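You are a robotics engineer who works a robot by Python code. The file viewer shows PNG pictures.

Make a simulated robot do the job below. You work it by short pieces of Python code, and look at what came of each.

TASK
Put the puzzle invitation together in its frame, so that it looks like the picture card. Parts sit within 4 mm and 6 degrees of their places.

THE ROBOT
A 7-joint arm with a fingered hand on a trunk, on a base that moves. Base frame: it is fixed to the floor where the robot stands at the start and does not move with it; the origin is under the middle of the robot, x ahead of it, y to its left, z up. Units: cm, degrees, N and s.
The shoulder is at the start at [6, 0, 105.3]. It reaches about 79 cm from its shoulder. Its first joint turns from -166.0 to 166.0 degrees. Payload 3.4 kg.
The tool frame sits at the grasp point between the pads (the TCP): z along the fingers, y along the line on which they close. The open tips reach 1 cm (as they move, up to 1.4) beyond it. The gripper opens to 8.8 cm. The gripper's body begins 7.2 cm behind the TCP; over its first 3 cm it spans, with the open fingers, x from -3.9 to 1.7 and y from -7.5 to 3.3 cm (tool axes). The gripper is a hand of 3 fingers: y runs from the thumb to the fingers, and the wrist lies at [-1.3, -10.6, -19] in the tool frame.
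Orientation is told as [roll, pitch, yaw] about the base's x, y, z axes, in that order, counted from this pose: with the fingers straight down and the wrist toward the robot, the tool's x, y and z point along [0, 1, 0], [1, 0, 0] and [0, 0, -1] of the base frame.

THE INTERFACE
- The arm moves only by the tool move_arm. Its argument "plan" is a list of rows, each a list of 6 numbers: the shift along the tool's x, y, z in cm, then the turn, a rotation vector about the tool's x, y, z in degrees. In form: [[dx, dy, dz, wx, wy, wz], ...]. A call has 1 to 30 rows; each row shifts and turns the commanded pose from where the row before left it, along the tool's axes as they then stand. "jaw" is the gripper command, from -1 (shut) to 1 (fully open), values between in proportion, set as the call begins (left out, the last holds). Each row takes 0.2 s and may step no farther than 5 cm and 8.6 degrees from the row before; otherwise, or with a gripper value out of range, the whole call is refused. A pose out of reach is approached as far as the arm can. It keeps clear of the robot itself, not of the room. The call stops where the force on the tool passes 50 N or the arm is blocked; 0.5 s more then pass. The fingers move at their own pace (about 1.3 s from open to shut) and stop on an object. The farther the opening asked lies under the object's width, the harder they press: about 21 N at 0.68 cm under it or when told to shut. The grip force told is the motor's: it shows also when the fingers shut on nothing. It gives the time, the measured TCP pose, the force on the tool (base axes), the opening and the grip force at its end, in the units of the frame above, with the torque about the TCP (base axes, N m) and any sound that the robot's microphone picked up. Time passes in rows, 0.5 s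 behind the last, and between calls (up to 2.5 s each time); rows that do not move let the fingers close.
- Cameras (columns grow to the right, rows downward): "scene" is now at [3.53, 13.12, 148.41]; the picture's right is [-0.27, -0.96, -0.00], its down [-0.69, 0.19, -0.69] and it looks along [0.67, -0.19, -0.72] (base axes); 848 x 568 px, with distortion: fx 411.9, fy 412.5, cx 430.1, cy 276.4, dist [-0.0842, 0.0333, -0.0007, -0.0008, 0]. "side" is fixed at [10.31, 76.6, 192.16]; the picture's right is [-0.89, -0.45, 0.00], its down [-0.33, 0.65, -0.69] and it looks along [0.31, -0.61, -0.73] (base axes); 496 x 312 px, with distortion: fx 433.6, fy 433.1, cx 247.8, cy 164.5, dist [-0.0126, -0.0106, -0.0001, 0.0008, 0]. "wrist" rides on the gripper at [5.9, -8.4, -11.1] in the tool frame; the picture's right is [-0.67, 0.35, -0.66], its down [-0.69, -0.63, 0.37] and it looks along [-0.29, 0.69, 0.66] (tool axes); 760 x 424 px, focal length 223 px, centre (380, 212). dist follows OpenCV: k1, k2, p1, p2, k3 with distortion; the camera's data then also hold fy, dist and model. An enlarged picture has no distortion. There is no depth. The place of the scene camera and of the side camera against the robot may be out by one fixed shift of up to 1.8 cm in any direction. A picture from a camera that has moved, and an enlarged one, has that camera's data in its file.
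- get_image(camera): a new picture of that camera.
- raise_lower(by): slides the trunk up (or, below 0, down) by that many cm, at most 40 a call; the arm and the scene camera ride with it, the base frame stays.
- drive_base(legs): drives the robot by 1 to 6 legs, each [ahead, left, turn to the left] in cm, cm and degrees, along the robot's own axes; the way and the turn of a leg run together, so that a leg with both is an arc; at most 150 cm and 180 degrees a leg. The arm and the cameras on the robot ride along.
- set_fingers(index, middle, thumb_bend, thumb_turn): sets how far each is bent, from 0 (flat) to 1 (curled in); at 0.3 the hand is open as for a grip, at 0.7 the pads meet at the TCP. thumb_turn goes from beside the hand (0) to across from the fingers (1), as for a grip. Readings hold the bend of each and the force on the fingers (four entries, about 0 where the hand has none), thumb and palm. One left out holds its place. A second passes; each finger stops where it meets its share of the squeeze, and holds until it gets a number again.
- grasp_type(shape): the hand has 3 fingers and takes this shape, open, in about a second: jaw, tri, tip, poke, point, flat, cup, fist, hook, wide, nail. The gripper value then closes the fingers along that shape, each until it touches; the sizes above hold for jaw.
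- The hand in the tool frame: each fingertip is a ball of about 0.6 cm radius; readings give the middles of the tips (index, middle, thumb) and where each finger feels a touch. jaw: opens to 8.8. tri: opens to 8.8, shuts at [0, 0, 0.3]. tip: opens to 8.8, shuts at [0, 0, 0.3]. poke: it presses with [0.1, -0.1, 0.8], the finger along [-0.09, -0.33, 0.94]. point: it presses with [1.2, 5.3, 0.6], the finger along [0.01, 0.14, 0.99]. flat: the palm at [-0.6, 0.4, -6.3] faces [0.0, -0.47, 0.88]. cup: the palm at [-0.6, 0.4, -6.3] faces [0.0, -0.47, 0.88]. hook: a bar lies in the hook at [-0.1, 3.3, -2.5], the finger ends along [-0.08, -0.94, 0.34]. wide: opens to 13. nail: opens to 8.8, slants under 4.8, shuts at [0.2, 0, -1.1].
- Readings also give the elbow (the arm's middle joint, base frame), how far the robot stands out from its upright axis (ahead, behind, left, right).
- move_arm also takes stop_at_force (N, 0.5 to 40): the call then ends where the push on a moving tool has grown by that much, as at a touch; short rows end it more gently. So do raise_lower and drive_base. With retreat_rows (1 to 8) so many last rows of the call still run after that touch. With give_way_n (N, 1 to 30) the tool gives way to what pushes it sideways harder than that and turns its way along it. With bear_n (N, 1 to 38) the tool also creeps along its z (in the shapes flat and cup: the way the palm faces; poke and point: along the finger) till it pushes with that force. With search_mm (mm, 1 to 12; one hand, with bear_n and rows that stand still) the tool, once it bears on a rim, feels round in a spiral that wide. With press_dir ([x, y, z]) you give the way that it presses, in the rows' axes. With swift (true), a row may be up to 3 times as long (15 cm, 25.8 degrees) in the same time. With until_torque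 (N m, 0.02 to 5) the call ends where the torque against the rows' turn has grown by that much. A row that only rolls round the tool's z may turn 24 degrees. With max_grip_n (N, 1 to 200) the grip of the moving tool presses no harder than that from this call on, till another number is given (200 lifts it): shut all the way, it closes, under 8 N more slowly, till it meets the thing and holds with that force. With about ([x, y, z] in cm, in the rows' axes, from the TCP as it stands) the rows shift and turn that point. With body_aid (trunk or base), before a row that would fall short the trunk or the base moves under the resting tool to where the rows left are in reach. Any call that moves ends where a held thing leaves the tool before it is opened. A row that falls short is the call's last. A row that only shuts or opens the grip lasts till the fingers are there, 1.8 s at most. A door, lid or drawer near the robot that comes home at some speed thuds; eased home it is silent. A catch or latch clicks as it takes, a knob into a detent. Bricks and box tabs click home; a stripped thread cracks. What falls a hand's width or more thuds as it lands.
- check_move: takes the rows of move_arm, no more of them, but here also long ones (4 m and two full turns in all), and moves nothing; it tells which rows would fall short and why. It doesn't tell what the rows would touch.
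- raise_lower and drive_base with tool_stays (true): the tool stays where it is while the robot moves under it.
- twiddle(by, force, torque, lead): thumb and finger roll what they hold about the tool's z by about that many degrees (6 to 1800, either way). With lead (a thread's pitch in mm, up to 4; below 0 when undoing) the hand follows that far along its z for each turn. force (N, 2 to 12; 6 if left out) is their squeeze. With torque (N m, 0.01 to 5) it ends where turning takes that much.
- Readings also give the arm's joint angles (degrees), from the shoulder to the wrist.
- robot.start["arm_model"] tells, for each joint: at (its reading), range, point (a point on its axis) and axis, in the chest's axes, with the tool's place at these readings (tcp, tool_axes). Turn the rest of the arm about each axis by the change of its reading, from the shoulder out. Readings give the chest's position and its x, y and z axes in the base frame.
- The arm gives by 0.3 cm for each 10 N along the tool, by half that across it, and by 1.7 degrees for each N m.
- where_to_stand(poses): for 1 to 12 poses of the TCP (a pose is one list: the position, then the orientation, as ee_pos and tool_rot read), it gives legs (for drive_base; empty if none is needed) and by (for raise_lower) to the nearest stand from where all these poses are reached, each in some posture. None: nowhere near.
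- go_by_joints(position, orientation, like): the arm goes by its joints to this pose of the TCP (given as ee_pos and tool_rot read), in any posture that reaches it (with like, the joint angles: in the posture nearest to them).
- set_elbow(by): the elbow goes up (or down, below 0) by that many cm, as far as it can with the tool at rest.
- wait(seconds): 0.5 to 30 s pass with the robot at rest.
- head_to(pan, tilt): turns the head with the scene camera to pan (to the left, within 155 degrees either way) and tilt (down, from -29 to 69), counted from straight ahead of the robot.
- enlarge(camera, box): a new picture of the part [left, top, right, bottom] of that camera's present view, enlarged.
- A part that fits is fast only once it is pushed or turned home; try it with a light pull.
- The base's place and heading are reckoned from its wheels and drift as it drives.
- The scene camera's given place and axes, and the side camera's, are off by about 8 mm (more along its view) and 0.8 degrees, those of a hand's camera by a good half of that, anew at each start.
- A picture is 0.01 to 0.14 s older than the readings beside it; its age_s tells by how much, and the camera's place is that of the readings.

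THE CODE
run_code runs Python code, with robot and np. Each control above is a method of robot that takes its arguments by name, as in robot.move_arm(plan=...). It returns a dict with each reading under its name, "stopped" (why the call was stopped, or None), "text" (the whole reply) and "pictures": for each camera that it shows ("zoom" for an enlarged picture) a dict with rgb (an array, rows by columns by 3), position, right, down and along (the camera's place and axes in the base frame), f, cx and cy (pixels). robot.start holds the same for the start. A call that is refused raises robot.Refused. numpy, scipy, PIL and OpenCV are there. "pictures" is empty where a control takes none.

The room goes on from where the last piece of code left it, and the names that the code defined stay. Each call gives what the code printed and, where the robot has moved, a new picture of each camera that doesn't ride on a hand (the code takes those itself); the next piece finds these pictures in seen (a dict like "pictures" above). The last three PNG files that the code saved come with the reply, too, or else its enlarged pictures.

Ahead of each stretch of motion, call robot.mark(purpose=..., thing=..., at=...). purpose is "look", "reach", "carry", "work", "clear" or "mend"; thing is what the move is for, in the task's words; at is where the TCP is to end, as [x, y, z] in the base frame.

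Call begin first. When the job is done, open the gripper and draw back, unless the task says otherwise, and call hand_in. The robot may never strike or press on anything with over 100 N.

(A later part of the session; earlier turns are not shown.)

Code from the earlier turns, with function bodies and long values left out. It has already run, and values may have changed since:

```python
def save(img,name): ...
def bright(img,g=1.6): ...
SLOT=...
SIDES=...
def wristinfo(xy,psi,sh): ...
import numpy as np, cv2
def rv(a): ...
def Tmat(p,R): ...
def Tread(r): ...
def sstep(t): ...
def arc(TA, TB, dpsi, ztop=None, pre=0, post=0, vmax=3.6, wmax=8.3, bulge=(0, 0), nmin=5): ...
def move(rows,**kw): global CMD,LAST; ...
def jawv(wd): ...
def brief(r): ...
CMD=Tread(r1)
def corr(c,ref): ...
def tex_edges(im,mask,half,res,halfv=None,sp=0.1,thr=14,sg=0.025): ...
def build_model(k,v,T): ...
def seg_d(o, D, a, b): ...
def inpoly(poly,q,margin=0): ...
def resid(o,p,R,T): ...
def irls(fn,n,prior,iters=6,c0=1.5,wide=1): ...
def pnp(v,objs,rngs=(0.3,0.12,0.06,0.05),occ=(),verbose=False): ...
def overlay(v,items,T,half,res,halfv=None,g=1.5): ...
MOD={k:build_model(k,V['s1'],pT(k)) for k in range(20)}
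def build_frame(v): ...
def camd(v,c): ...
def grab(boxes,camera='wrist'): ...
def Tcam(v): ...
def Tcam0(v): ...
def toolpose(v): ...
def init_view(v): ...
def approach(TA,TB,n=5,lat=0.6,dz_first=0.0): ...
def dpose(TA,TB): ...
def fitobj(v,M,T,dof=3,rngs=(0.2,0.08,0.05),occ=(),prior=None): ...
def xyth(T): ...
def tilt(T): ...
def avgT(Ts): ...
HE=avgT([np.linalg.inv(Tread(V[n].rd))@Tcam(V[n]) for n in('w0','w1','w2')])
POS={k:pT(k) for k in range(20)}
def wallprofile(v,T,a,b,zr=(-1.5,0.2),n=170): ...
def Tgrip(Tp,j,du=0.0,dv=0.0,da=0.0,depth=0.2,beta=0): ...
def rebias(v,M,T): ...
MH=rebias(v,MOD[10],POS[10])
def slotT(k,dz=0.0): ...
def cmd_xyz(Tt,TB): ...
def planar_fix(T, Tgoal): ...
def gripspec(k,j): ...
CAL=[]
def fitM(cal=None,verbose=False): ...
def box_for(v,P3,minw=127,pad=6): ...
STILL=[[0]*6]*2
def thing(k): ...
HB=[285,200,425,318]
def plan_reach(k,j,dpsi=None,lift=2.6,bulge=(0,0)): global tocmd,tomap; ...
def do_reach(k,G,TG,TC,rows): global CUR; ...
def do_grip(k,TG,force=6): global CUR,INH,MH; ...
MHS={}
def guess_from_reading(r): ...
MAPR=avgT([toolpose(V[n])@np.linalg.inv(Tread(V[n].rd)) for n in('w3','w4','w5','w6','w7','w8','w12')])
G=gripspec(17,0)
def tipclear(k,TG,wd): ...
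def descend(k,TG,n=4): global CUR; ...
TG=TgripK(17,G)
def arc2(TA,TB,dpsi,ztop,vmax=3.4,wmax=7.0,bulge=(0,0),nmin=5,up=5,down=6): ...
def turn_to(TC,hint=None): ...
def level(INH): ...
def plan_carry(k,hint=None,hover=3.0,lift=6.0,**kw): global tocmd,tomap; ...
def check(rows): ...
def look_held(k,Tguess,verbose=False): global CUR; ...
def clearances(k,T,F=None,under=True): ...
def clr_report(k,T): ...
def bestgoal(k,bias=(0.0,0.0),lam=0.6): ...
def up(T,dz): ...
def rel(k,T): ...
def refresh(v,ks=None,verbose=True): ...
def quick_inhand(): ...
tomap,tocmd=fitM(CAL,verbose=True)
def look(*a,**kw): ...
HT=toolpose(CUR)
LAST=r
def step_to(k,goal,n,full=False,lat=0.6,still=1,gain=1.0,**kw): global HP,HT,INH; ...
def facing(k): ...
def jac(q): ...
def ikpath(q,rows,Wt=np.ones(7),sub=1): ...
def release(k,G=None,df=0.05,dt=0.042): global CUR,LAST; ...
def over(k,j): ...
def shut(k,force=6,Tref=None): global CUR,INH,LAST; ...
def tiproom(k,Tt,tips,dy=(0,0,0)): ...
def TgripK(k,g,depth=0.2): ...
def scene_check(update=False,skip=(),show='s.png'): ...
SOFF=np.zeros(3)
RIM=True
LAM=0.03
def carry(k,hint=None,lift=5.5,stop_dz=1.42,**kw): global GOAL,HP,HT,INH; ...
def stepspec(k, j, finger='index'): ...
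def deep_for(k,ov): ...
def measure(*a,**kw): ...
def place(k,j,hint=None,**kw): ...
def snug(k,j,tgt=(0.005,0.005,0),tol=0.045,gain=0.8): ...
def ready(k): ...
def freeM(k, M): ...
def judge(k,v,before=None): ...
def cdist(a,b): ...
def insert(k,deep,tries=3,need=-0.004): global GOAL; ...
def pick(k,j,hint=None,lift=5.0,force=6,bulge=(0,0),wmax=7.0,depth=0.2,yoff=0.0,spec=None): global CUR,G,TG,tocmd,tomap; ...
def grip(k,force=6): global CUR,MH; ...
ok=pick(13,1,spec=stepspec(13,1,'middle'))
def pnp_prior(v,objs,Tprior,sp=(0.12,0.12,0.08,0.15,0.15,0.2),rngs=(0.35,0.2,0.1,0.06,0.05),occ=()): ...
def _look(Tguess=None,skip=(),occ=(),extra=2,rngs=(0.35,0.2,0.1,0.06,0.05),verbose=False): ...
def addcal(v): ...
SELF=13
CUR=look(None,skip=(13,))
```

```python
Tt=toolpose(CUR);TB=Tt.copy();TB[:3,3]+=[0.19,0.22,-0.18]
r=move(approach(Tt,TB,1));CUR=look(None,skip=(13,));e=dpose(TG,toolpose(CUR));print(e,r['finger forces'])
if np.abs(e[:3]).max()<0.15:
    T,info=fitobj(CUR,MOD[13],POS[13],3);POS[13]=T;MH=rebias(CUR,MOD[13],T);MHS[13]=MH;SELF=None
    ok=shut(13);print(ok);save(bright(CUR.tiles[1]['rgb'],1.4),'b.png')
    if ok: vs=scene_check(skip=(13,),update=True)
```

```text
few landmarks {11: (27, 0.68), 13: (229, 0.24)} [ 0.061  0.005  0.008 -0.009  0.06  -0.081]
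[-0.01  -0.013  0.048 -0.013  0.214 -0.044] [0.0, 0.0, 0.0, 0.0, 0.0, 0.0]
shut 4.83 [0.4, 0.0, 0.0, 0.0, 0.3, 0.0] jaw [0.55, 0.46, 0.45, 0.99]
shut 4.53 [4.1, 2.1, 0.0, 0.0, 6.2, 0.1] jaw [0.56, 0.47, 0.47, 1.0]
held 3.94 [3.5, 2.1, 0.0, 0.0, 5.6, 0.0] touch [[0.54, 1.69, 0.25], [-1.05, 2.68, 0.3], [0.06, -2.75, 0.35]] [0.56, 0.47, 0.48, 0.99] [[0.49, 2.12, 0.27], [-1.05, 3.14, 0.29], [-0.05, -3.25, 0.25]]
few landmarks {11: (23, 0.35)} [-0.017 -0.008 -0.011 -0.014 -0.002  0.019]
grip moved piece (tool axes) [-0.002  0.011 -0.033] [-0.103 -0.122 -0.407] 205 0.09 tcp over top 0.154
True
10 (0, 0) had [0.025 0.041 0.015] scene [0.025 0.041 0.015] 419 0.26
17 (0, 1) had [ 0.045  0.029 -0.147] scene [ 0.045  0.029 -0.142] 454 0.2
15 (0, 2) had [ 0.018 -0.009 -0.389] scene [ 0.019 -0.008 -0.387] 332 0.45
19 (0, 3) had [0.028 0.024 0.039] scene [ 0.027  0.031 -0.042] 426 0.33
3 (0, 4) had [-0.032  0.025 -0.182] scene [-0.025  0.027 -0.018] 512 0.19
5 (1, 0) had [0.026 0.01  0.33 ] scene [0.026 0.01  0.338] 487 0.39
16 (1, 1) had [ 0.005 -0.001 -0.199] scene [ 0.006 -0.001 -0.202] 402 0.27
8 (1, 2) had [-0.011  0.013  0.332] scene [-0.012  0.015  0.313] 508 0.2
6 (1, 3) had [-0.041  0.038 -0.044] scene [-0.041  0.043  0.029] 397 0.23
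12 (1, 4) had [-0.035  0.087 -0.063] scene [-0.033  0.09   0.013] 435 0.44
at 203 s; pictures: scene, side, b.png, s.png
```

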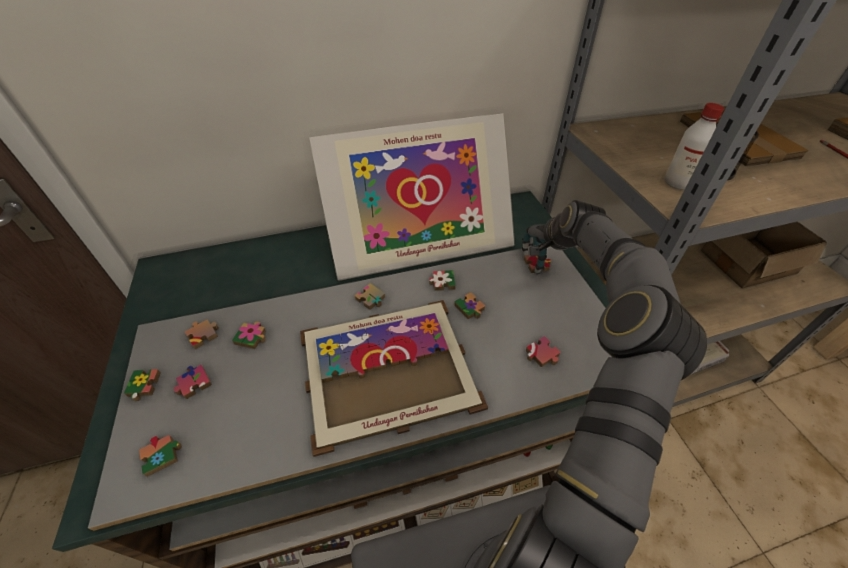

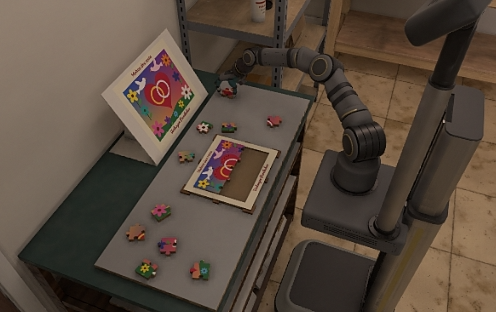

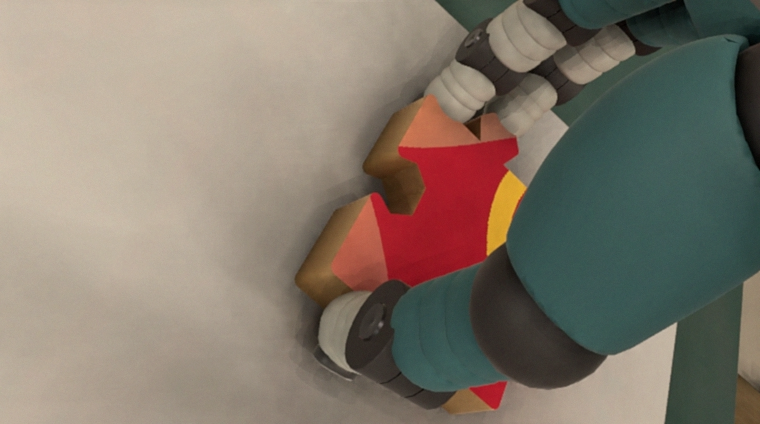

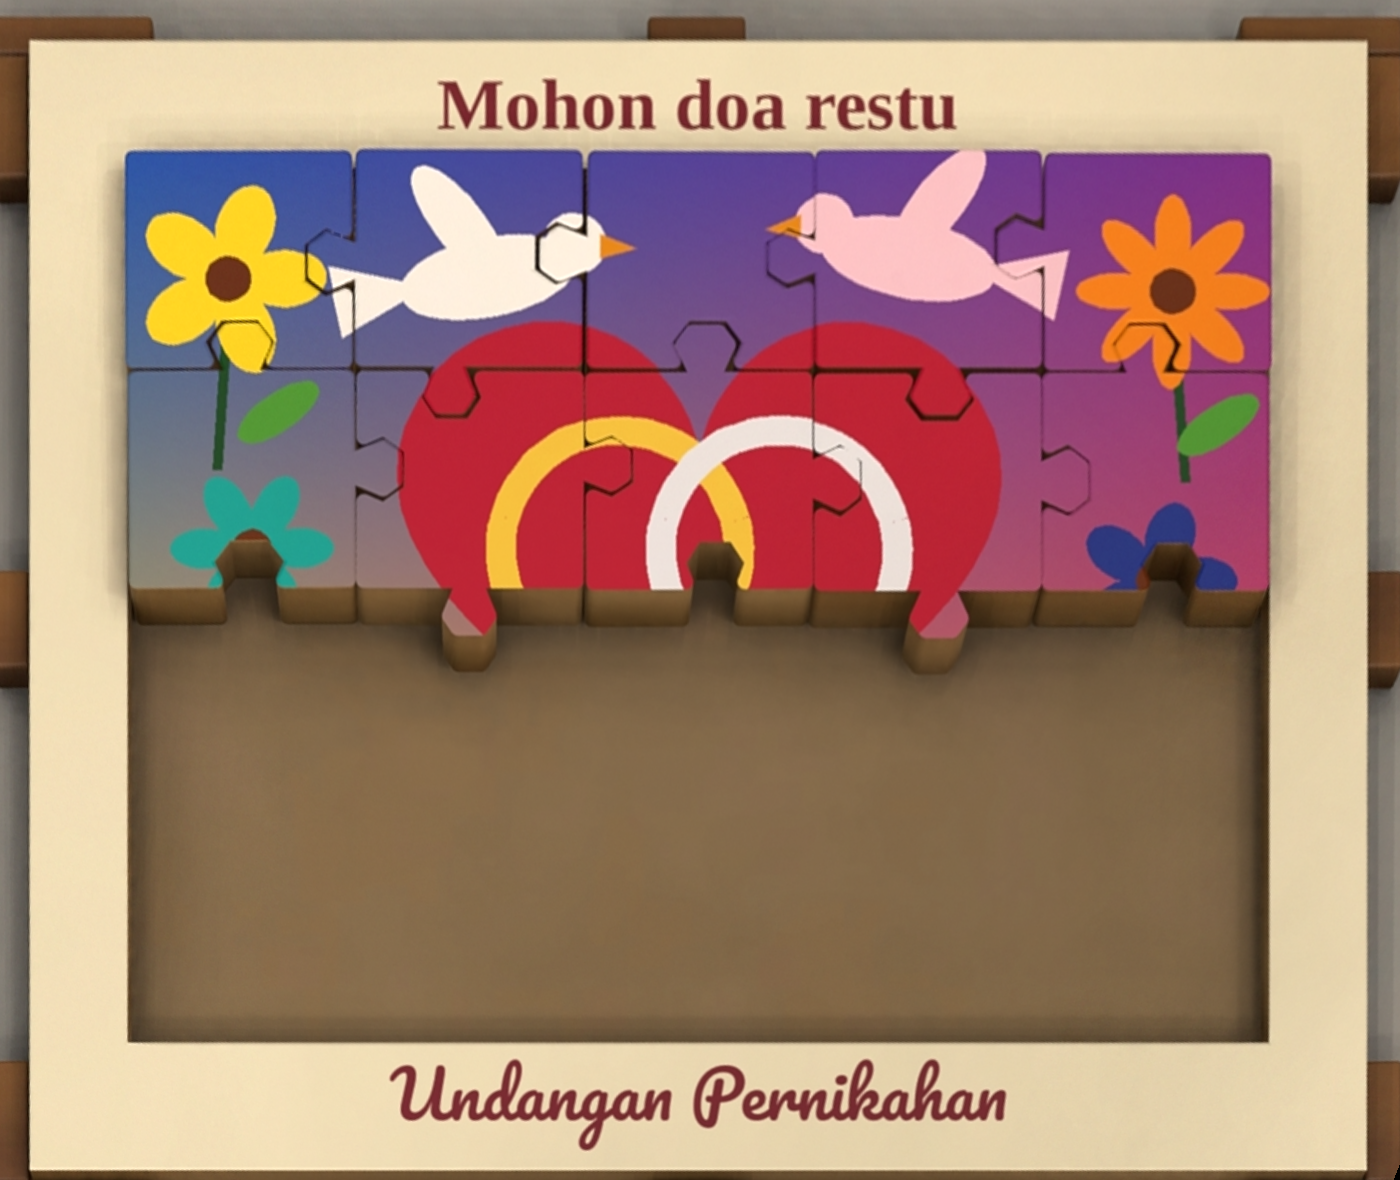

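```python
ok=place(13,1)
save(bright(CUR.tiles[1]['rgb'],1.2),'a.png')
if ok:
    snug(13,1,(0.0,0.015,0),tol=0.055)
    print(tiproom(13,HT,LAST['fingertips'],(0.5,0.5,-0.5)))
    ok=ready(13) and release(13);save(bright(CUR.tiles[1]['rgb'],1.2),'b.png')
```

```text
carry rows 19 turn 94
every row is in reach
[65.8, 56.2, 79.7, 115.3, -23.0, 49.0, -71.7] [34.82, -38.6, 119.62] [3.5, 2.2, 0.1, 0.0, 5.6, 0.0] [-52.6, 6.4]
hover err [ 0.04   0.024  0.015  0.061 -0.152 -0.136] slip [ 0.009  0.016 -0.018  0.159  0.202  0.057] 194 0.14
   update 19 [ 0.027  0.031 -0.042] -> [0.022 0.019 0.111] 338 0.49
goal [-0.017 -0.008  0.303] {'U': 0.045}
cmd [-0.042 -0.038 -1.579 -0.19  -0.127  0.315] exec err [-0.069  0.017 -0.015 -0.249  0.229  0.183] slip [-0.002 -0.004  0.005 -0.057 -0.006 -0.022]
   piece vs slot [-0.058  0.027  1.412 -0.259  0.176  0.397] clr {'U': -0.003} F [0.6, 0.5, 0.0] [3.5, 2.1, 5.7] 0.16 194
over -- depth 0.15
cmd [ 0.023 -0.012 -1.262  0.     0.     0.   ] exec err [ 0.152 -0.089  0.028  0.013 -0.046 -0.042] slip [-0.003 -0.002  0.01   0.045 -0.19   0.055]
   piece vs slot [ 0.103 -0.095  0.189 -0.227 -0.064  0.409] clr {'U': -0.089} F [-0.1, -0.1, -0.6] [3.5, 2.2, 5.8] 0.16 193
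   update 19 [0.022 0.019 0.111] -> [0.01  0.014 0.223] 301 0.65
   update 8 [-0.012  0.015  0.313] -> [ 0.045 -0.067  0.25 ] 251 0.67
   update 6 [-0.041  0.043  0.029] -> [ 0.007 -0.055  0.155] 351 0.48
True {'U': -0.018}
cmd [-0.09   0.09  -0.029  0.     0.    -0.409] exec err [-0.036  0.033 -0.051 -0.003  0.002 -0.076] slip [ 0.004  0.    -0.005 -0.043  0.134 -0.031]
   piece vs slot [-0.01   0.029  0.104 -0.259  0.076 -0.106] clr {'U': -0.063} F [0.5, 0.1, 0.1] [3.5, 2.1, 5.7] 0.16 197
   update 8 [ 0.045 -0.067  0.25 ] -> [ 0.042 -0.04  -0.36 ] 295 0.6
[(2.56, 16), (0.82, 16), (2.14, 6)]
ready True [-0.01   0.029  0.104 -0.259  0.076 -0.106] {'U': -0.018}
released 13 from [-0.01   0.029  0.104 -0.259  0.076 -0.106] to [ 0.03   0.044 -0.032  0.238 -0.072  0.642] 221 0.17 fingers [0.1, 0.0, 0.0, 0.1, 0.1, 0.0] 4.88
   update 8 [ 0.042 -0.04  -0.36 ] -> [ 0.034 -0.016 -0.778] 263 0.63
SEATED [0.014 0.02  0.607] 0.19 {'U': -0.0}
at 211 s; pictures: scene, side, a.png, b.png
```

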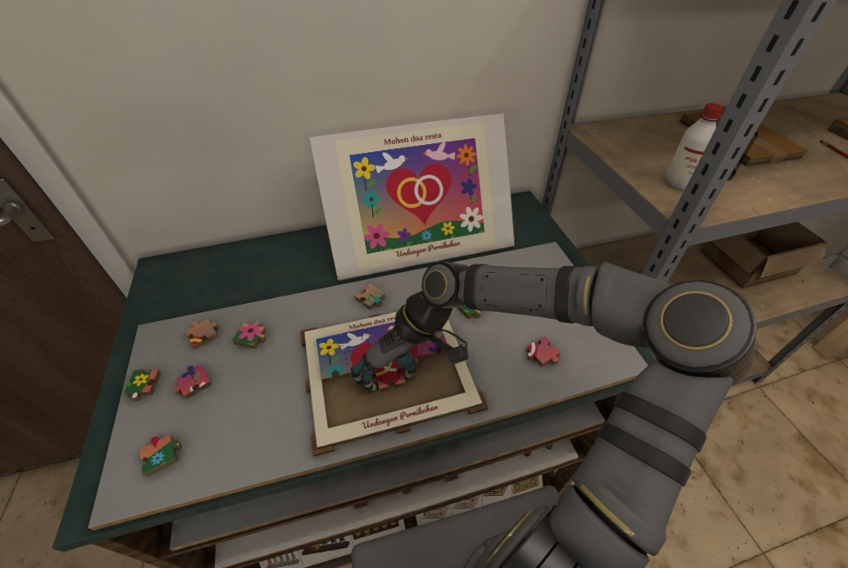

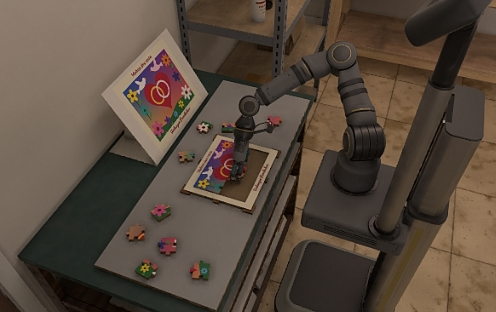

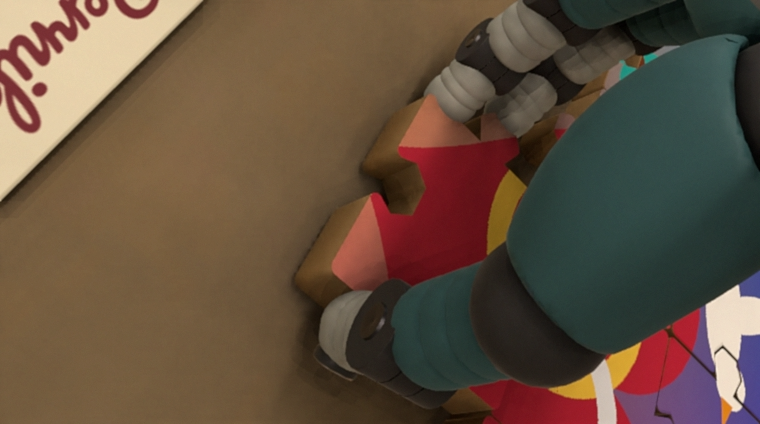

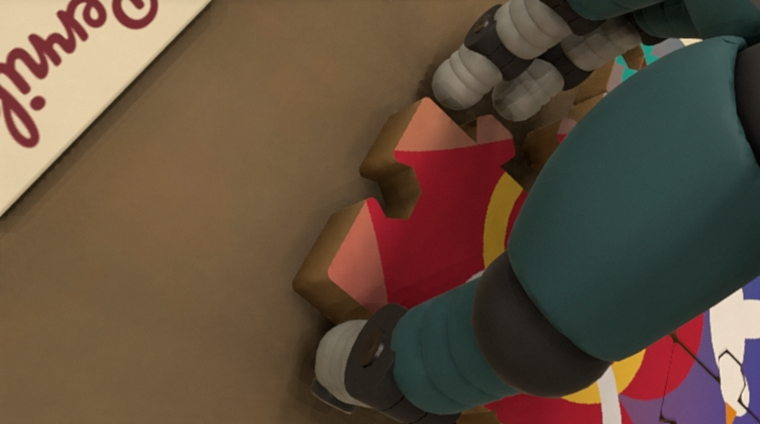

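```python
_pick=pick
def pick(k,*a,**kw):
    global SELF
    SELF=k
    try: return _pick(k,*a,**kw)
    finally: SELF=None
_shut=shut
def shut(*a,**kw):
    global SELF
    SELF=None;return _shut(*a,**kw)
ok=pick(18,3,hint=-163,lift=7,wmax=6.8);save(bright(CUR.tiles[1]['rgb'],1.3),'b.png');print(ok)
if ok: vs=scene_check(skip=(18,),update=True)
```

```text
pick 18 ST rows 30 turn -165 tip room [(9, None), (9, None), (8.73, 'f')]
every row is in reach
[125.1, -49.8, 96.8, 128.4, 43.8, 25.4, 22.7] [34.82, -5.18, 121.59] [0.0, 0.3, 0.0] [-52.6, 6.4]
few landmarks {14: (336, 0.32), 18: (327, 0.24)} [ 0.128 -0.049  0.047  0.048 -0.022 -0.048]
hover err [ 0.006 -0.068 -0.06   0.152  0.018 -0.111]
piece [-0.     0.     0.002] 327 0.25
few landmarks {14: (254, 0.28), 18: (281, 0.24)} [ 0.006 -0.003  0.018  0.129 -0.012 -0.047]
grip pose err [-0.03   0.008  0.041  0.185  0.071 -0.089] [0.1, 0.1, 0.0, 0.1, 0.1, 0.1] 6.74
shut 5.09 [3.6, 2.5, 0.0, 0.0, 5.8, 0.1] jaw [0.46, 0.46, 0.48, 1.0]
held 4.87 [2.9, 2.4, 0.1, 0.0, 6.0, 0.1] touch [[0.52, 2.81, 0.25], [-1.12, 2.75, 0.38], [0.03, -2.61, 0.28]] [0.46, 0.46, 0.47, 0.99] [[0.51, 3.2, 0.29], [-0.99, 3.29, 0.36], [-0.03, -3.12, 0.31]]
few landmarks {14: (253, 0.3)} [-0.005 -0.018  0.006  0.036 -0.045  0.002]
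grip moved piece (tool axes) [-0.003  0.142  0.007] [-0.025  0.024 -0.68 ] 243 0.11 tcp over top 0.202
True
5 (1, 0) had [0.026 0.01  0.338] scene [-0.008  0.106  1.804] 34 0.19
16 (1, 1) had [ 0.006 -0.001 -0.202] scene [ 0.023 -0.065 -1.505] 15 0.49
at 223 s; pictures: scene, side, b.png, s.png
```

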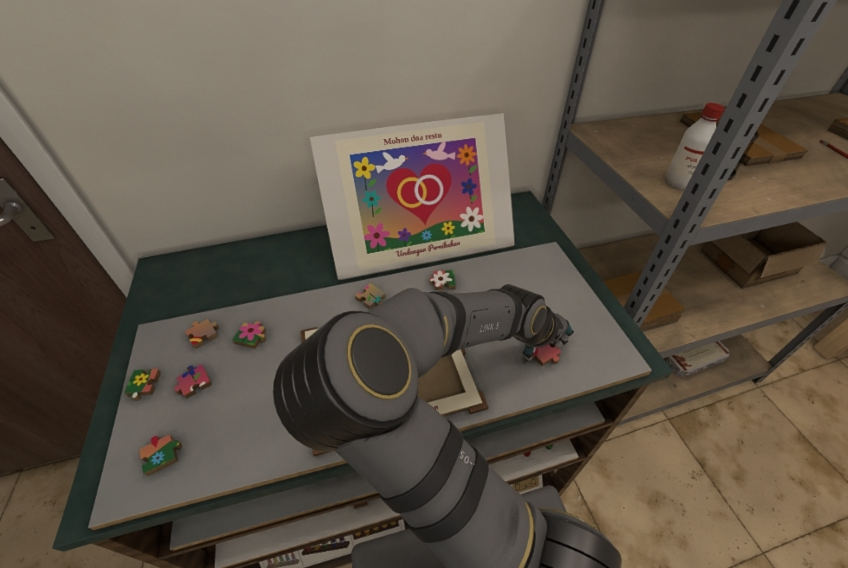

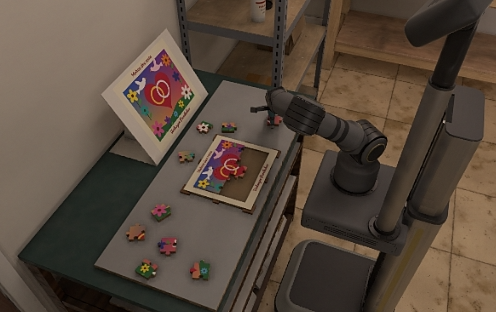

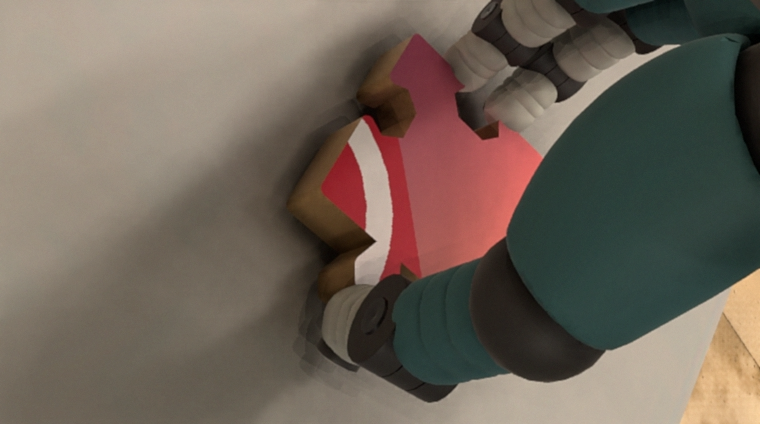

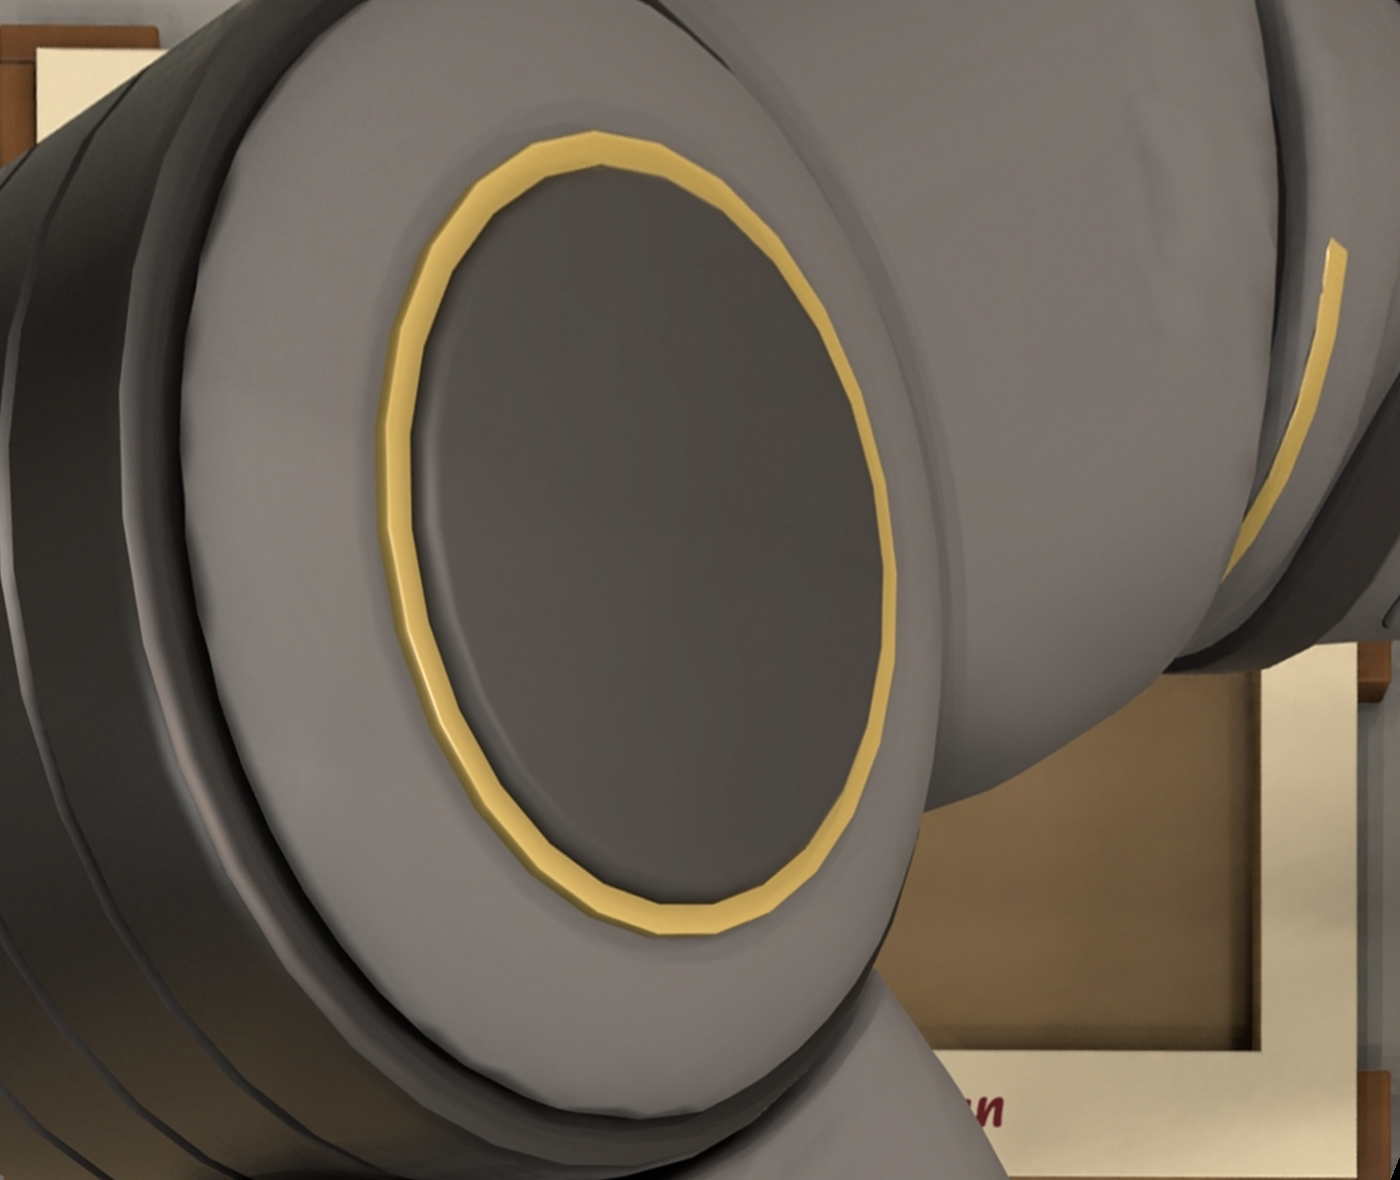

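```python
ok=place(18,3)
save(bright(CUR.tiles[1]['rgb'],1.2),'a.png')
if ok:
    snug(18,3,(0.005,0.01,0),tol=0.055)
    ok=ready(18) and release(18);save(bright(CUR.tiles[1]['rgb'],1.2),'b.png')
```

```text
carry rows 13 turn -15
every row is in reach
[94.1, -67.8, 95.7, 111.6, 32.7, 65.5, 79.9] [24.76, 3.39, 114.96] [3.2, 2.5, 0.1, 0.1, 5.6, 0.0] [-52.6, 6.4]
hover err [-0.06   0.043 -0.211 -0.131 -0.235 -0.096] slip [ 0.005 -0.034 -0.056 -0.204 -0.939  0.098] 244 0.19
   update 12 [-0.033  0.09   0.013] -> [ 0.004 -0.001  0.295] 422 0.29
goal [-0.001 -0.024 -0.695] {'U': 0.022, 'L': 0.02}
cmd [ 0.03  -0.008 -1.363  0.277  1.054 -0.745] exec err [ 0.01  -0.042  0.105 -0.064  0.046  0.169] slip [ 0.004  0.009  0.01   0.04  -0.026 -0.017]
   piece vs slot [-0.025 -0.027  1.487 -0.099 -0.089 -0.591] clr {'U': 0.018, 'L': -0.006} F [0.1, 0.5, -0.2] [3.1, 2.5, 5.6] 0.15 246
over -p depth 0.78
cmd [ 0.015  0.005 -0.12   0.     0.     0.   ] exec err [-0.007 -0.031  0.025  0.015 -0.006  0.024] slip [-0.    -0.    -0.    -0.011  0.006 -0.006]
   piece vs slot [-0.019 -0.054  1.391 -0.094 -0.091 -0.572] clr {'U': 0.025, 'L': -0.011} F [-0.3, -0.8, -0.1] [3.1, 2.5, 5.5] 0.15 246
cmd [ 0.009  0.023 -0.081  0.     0.     0.   ] exec err [ 0.046  0.047  0.029 -0.006 -0.006  0.012] slip [-0.    -0.    -0.001  0.    -0.    -0.001]
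   piece vs slot [ 0.042  0.01   1.338 -0.101 -0.096 -0.562] clr {'U': -0.018, 'L': -0.0} F [-0.1, 0.6, 0.0] [3.1, 2.5, 5.6] 0.15 246
cmd [-0.029 -0.025 -0.028  0.     0.     0.   ] exec err [-0.011  0.026 -0.007 -0.001  0.001 -0.022] slip [-0.     0.     0.001 -0.015 -0.002  0.007]
   piece vs slot [ 0.002  0.016  1.303 -0.116 -0.096 -0.577] clr {'U': -0.013, 'L': 0.01} F [-0.6, 0.8, -0.6] [3.1, 2.6, 5.6] 0.16 246
cmd [-0.    -0.019 -0.523  0.     0.     0.   ] exec err [-0.017 -0.007  0.059 -0.009 -0.003  0.018] slip [ 0.004  0.006  0.008  0.009 -0.019  0.015]
   piece vs slot [-0.014 -0.002  0.847 -0.118 -0.117 -0.544] clr {'U': -0.002, 'L': 0.012} F [-0.5, -0.8, -0.4] [3.1, 2.5, 5.7] 0.14 244
True {'U': -0.002, 'L': 0.012}
ready True [-0.014 -0.002  0.847 -0.118 -0.117 -0.544] {'U': -0.002, 'L': 0.012}
released 18 from [-0.014 -0.002  0.847 -0.118 -0.117 -0.544] to [ 0.035 -0.019 -0.026 -0.23   0.092  0.152] 276 0.22 fingers [0.1, 0.0, 0.0, 0.0, 0.0, 0.0] 6.06
   update 6 [ 0.007 -0.055  0.155] -> [ 0.02  -0.034 -0.181] 280 0.39
   update 13 [0.014 0.02  0.607] -> [-0.004  0.013  0.167] 361 0.39
SEATED [0.051 0.    0.134] 0.26 {'U': 0.002, 'L': 0.002}
at 231 s; pictures: scene, side, a.png, b.png
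```

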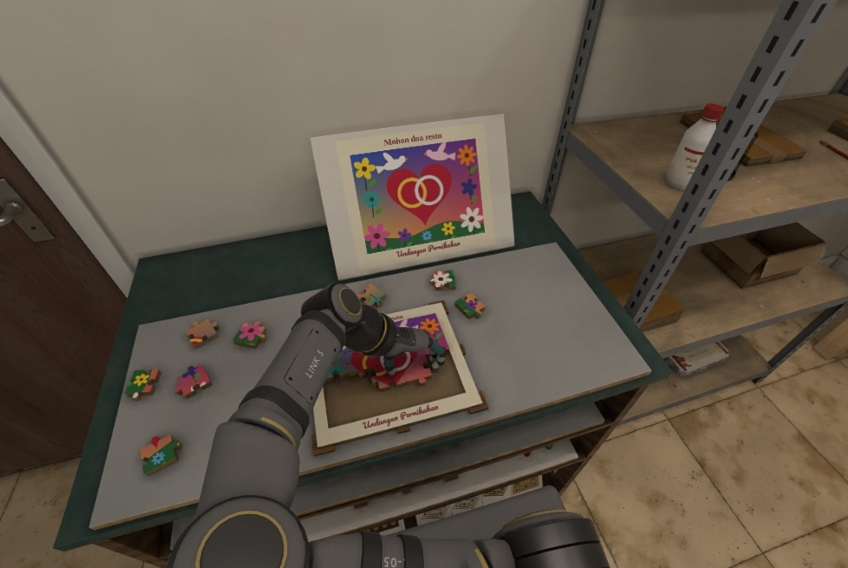

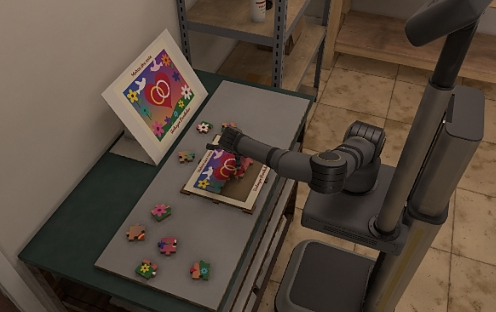

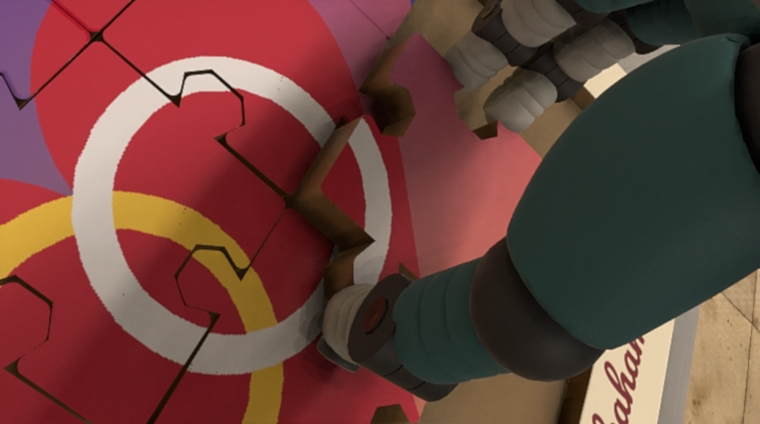

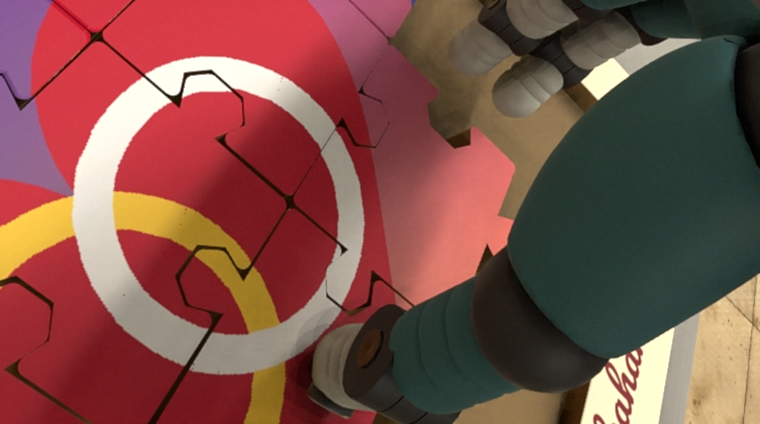

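```python
REM=[4,1,9,2,14,7,0,11]
def opts2(sh):
    out={}
    for k in REM:
        o=[];p=xyth(POS[k]);s=xyth(slotT(k))
        for j in range(4):
            f,t=SIDES[k][j],SIDES[k][(j+2)%4]
            a=wristinfo(p[:2],p[2]+90*j,sh);b=wristinfo(s[:2],s[2]+90*j,sh);c={'F':0,'S':0.1,'T':0.3}[f]
            for d,ang in (a,b): c+=max(0,d-53.5)**2*0.6+max(0,29-d)**2*0.1+max(0,abs(ang)-110)**2*0.004
            c+=abs(a[1]-b[1])*0.004+(1.0 if abs(b[1])<40 and b[0]<42 else 0)
            o.append((round(float(c),1),'ULDR'[j],f+t,round(a[0]),round(a[1]),round(b[0]),round(b[1])))
        out[k]=sorted(o)
    return out
for sy in range(-6,22,3):
    sh=np.array([21.9-(sy+20.5)*0.1028+0.5,sy]);print(sh,round(sum(v[0][0] for v in opts2(sh).values()),1))
for sy in (3,9):
    sh=np.array([21.9-(sy+20.5)*0.1028+0.5,sy]);print(sh)
    for k_,v_ in opts2(sh).items(): print(k_,SLOT[k_],v_[:3])
print(LAST['chest position'],LAST['stands out'])
```

```text
[20.909 -6.   ] 23.7
[20.601 -3.   ] 19.1
[20.293  0.   ] 13.2
[19.984  3.   ] 11.7
[19.676  6.   ] 15.8
[19.367  9.   ] 23.9
[19.059 12.   ] 37.6
[18.751 15.   ] 60.6
[18.442 18.   ] 96.2
[18.134 21.   ] 145.6
[19.984  3.   ]
4 (2, 4) [(0.1, 'R', 'FT', 47, -102, 37, -67), (0.5, 'U', 'TS', 37, 4, 36, 47), (2.8, 'L', 'TF', 50, 103, 51, 134)]
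1 (2, 1) [(3.2, 'L', 'TS', 55, -93, 43, 121), (14.3, 'D', 'TS', 47, 12, 47, -168), (31.2, 'R', 'ST', 61, 108, 34, -89)]
9 (2, 0) [(0.8, 'L', 'FS', 49, -46, 41, 115), (17.0, 'D', 'ST', 52, 60, 46, -173), (69.1, 'U', 'TS', 64, -138, 26, 18)]
2 (3, 0) [(0.5, 'L', 'FT', 47, 63, 37, 118), (6.4, 'U', 'TF', 43, -46, 22, 22), (17.4, 'R', 'TF', 58, -137, 30, -97)]
14 (3, 1) [(2.0, 'L', 'ST', 55, 66, 39, 124), (3.8, 'U', 'SF', 49, -40, 24, 32), (72.0, 'R', 'TS', 64, -133, 30, -88)]
7 (3, 2) [(1.1, 'R', 'TS', 42, -123, 30, -80), (1.2, 'U', 'TF', 28, -22, 27, 40), (1.8, 'L', 'ST', 38, 88, 42, 129)]
0 (3, 3) [(3.1, 'L', 'ST', 44, -47, 45, 134), (9.0, 'D', 'FS', 48, 61, 46, -155), (24.7, 'U', 'SF', 59, -139, 30, 47)]
11 (3, 4) [(0.9, 'R', 'FS', 54, 24, 33, -64), (32.2, 'D', 'FT', 60, -80, 48, -150), (149.1, 'U', 'TF', 69, 117, 33, 52)]
[19.367  9.   ]
4 (2, 4) [(0.1, 'R', 'FT', 44, -95, 40, -59), (0.5, 'U', 'TS', 35, 13, 41, 53), (6.6, 'L', 'TF', 49, 110, 56, 139)]
1 (2, 1) [(2.4, 'L', 'TS', 53, -87, 46, 127), (11.3, 'D', 'TS', 46, 19, 49, -161), (27.2, 'R', 'ST', 60, 114, 35, -79)]
9 (2, 0) [(1.3, 'L', 'FS', 50, -40, 44, 123), (15.6, 'D', 'ST', 55, 66, 48, -166), (82.2, 'U', 'TS', 65, -132, 29, 30)]
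2 (3, 0) [(1.2, 'L', 'FT', 48, 70, 40, 126), (3.3, 'U', 'TF', 42, -38, 25, 35), (8.8, 'R', 'TF', 57, -131, 30, -86)]
14 (3, 1) [(0.6, 'U', 'SF', 53, -34, 28, 42), (21.5, 'L', 'ST', 59, 70, 43, 131), (116.2, 'R', 'TS', 67, -128, 31, -77)]
7 (3, 2) [(0.7, 'R', 'TS', 37, -117, 32, -69), (2.5, 'U', 'TF', 25, -11, 31, 49), (2.8, 'L', 'ST', 36, 97, 46, 135)]
0 (3, 3) [(4.2, 'L', 'ST', 41, -41, 49, 139), (6.3, 'U', 'SF', 56, -134, 35, 54), (6.9, 'D', 'FS', 46, 68, 49, -149)]
11 (3, 4) [(13.4, 'R', 'FS', 58, 29, 36, -55), (52.8, 'D', 'FT', 62, -75, 51, -144), (231.6, 'U', 'TF', 73, 121, 38, 58)]
[15.53, -21.26, 105.44] [49.9, 27.9, 31.3, 27.3]
at 231 s; pictures: none, as the robot has not moved
```

```python
import inspect
a=robot.get_image(camera='scene')['pictures']['scene'];b=robot.get_image(camera='side')['pictures']['side'];c=robot.get_image(camera='wrist')['pictures']['wrist']
save(bright(a['rgb'],1.3),'a.png');save(b['rgb'],'b.png');save(bright(c['rgb'],1.2),'c.png')
print(CMD,MAPR,len(CAL),SOFF,RIM,LAM)
```

```text
[[  0.997   0.081  -0.017  56.977]
 [  0.081  -0.997  -0.009 -13.504]
 [ -0.017   0.008  -1.     88.239]
 [  0.      0.      0.      1.   ]] [[ 1.    -0.002  0.     0.231]
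 [ 0.002  1.    -0.     0.199]
 [-0.     0.     1.    -0.638]
 [ 0.     0.     0.     1.   ]] 35 [0. 0. 0.] True 0.03
at 231 s; pictures: a.png, b.png, c.png
```

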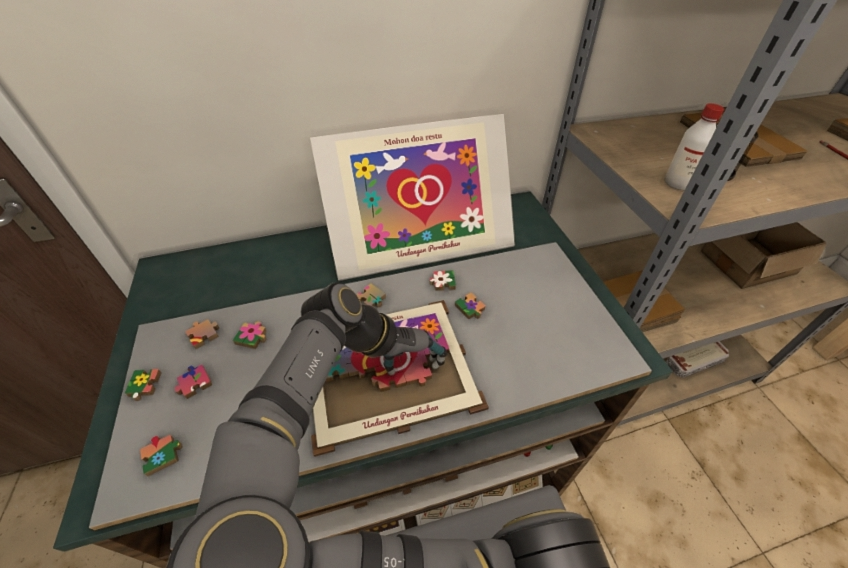

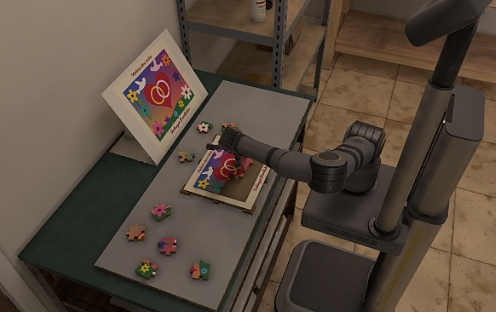

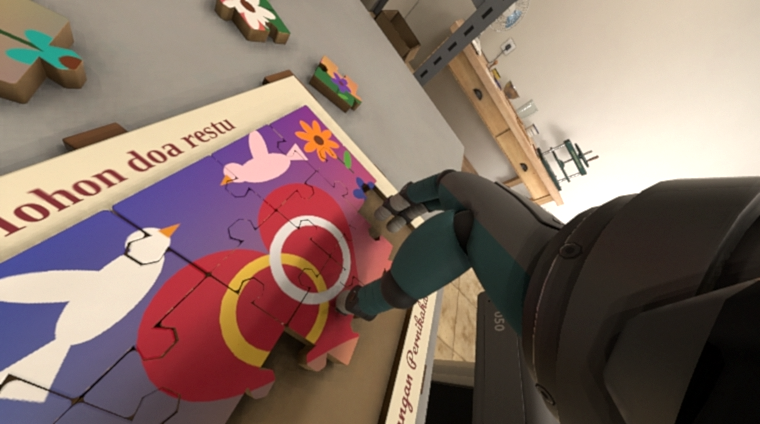

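```python
TB=CMD.copy();TB[2,3]+=6.0
rows=approach(CMD,TB,4,lat=1)
print(np.round(rows,2),check(rows))
robot.mark(purpose='clear',thing=thing(18),at=[float(x) for x in TB[:3,3]])
r=move(rows);print(r['ee_pos'],r['force'],r['stopped'])
vpre=look();print(dpose(MAPR@Tread(r),toolpose(vpre)));TPRE=toolpose(vpre);RPRE=r
robot.mark(purpose='reach',thing=thing(4),at=[float(x) for x in tocmd(TgripK(4,gripspec(4,3)))[:3,3]])
r=robot.drive_base(legs=[[-0.4,24,1.0]]);print(r['text']);LAST=r;CMD=Tread(r)
c=robot.get_image(camera='wrist')['pictures']['wrist'];save(bright(c['rgb'],1.2),'c.png')
```

```text
every row is in reach
[[-0.02  0.01 -0.94 -0.   -0.   -0.  ]
 [-0.04  0.02 -2.06 -0.   -0.   -0.  ]
 [-0.04  0.02 -2.06 -0.   -0.   -0.  ]
 [-0.02  0.01 -0.94 -0.   -0.   -0.  ]] True
[57.11, -13.57, 94.15] [-0.6, 0.1, 0.4] None
[ 0.097 -0.077  0.006  0.069  0.052 -0.052]
time: 234.2
ee_pos: [54.32, 10.83, 94.17]
tool_rot: [-0.7, -0.5, -84.1]
force: [0.0, 0.0, -0.4]
ft_torque: [0.02, 0.02, 0.0]
width: 6.03
grip_force: 0.1
shape: fingers
bend: [0.41, 0.4, 0.43, 1.0]
finger forces: [0.1, 0.0, 0.1, 0.1, 0.0, 0.0]
fingertips: [[0.58, 3.82, 0.49], [-0.96, 3.81, 0.36], [-0.15, -3.76, 0.2]]
joint angles: [93.9, -64.6, 90.8, 109.4, 28.9, 70.7, 77.8]
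elbow: [21.69, 26.53, 116.31]
trunk travel left (down, up): [-52.7, 6.3]
robot x, y, heading: [12.82, 2.5, 6.0]
stands out: [49.8, 27.8, 30.6, 27.6]
chest position: [12.96, 2.32, 105.35]
chest axes: [[0.995, 0.1002, 0.0003], [-0.1002, 0.995, -0.0003], [-0.0003, 0.0003, 1.0]]
head pan, tilt: [-15.7, 46.1]
at 234 s; pictures: scene, side, c.png
```

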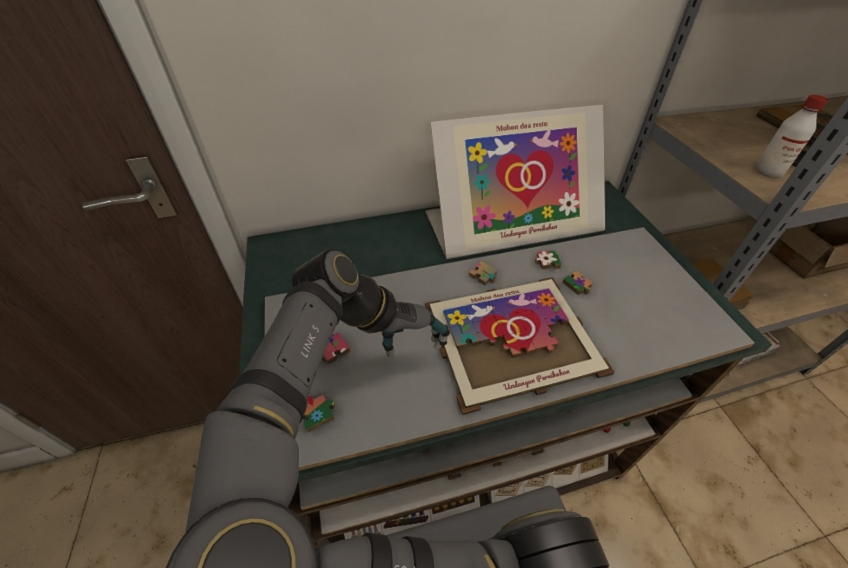

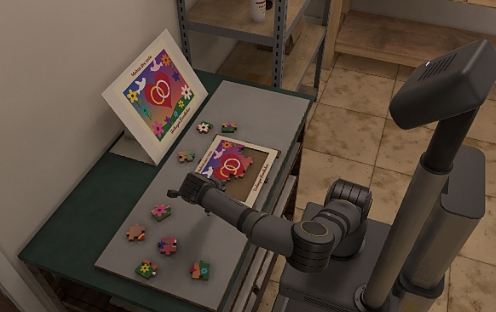

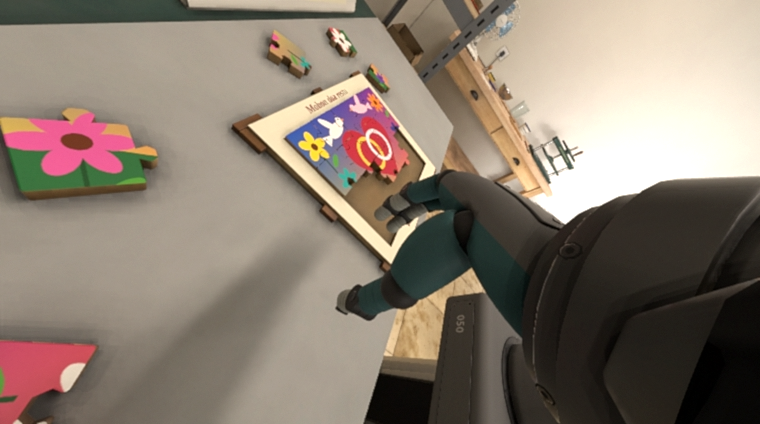

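```python
Tr=MAPR@Tread(LAST);T_=Tr@HE
v=grab([HB,[190,90,420,230],[150,225,420,424]]);v.p=T_[:3,3].copy();v.R=T_[:3,:3].copy();v.weak=False
pnp(v,[(j,MOD[j],POS[j]) for j in POS],(0.9,0.6,0.35,0.2,0.1,0.06,0.05),verbose=True)
print(v.sg,v.info,dpose(Tr,toolpose(v)))
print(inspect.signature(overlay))
```

```text
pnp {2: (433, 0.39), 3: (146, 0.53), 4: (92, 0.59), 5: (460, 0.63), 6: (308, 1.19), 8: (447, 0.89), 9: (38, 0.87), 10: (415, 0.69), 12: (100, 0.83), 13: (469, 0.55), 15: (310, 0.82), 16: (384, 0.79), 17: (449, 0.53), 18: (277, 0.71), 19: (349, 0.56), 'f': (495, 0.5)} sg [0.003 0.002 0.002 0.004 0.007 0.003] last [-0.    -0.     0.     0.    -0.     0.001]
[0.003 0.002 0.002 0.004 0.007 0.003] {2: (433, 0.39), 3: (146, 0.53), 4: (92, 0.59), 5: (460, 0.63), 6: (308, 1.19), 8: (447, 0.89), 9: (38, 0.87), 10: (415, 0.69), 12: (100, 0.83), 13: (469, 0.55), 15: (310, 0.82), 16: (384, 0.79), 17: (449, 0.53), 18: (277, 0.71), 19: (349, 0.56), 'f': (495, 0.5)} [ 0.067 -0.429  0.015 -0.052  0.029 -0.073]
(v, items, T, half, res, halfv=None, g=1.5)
at 234 s; pictures: 867_zoom.png, 868_zoom.png, 869_zoom.png
```

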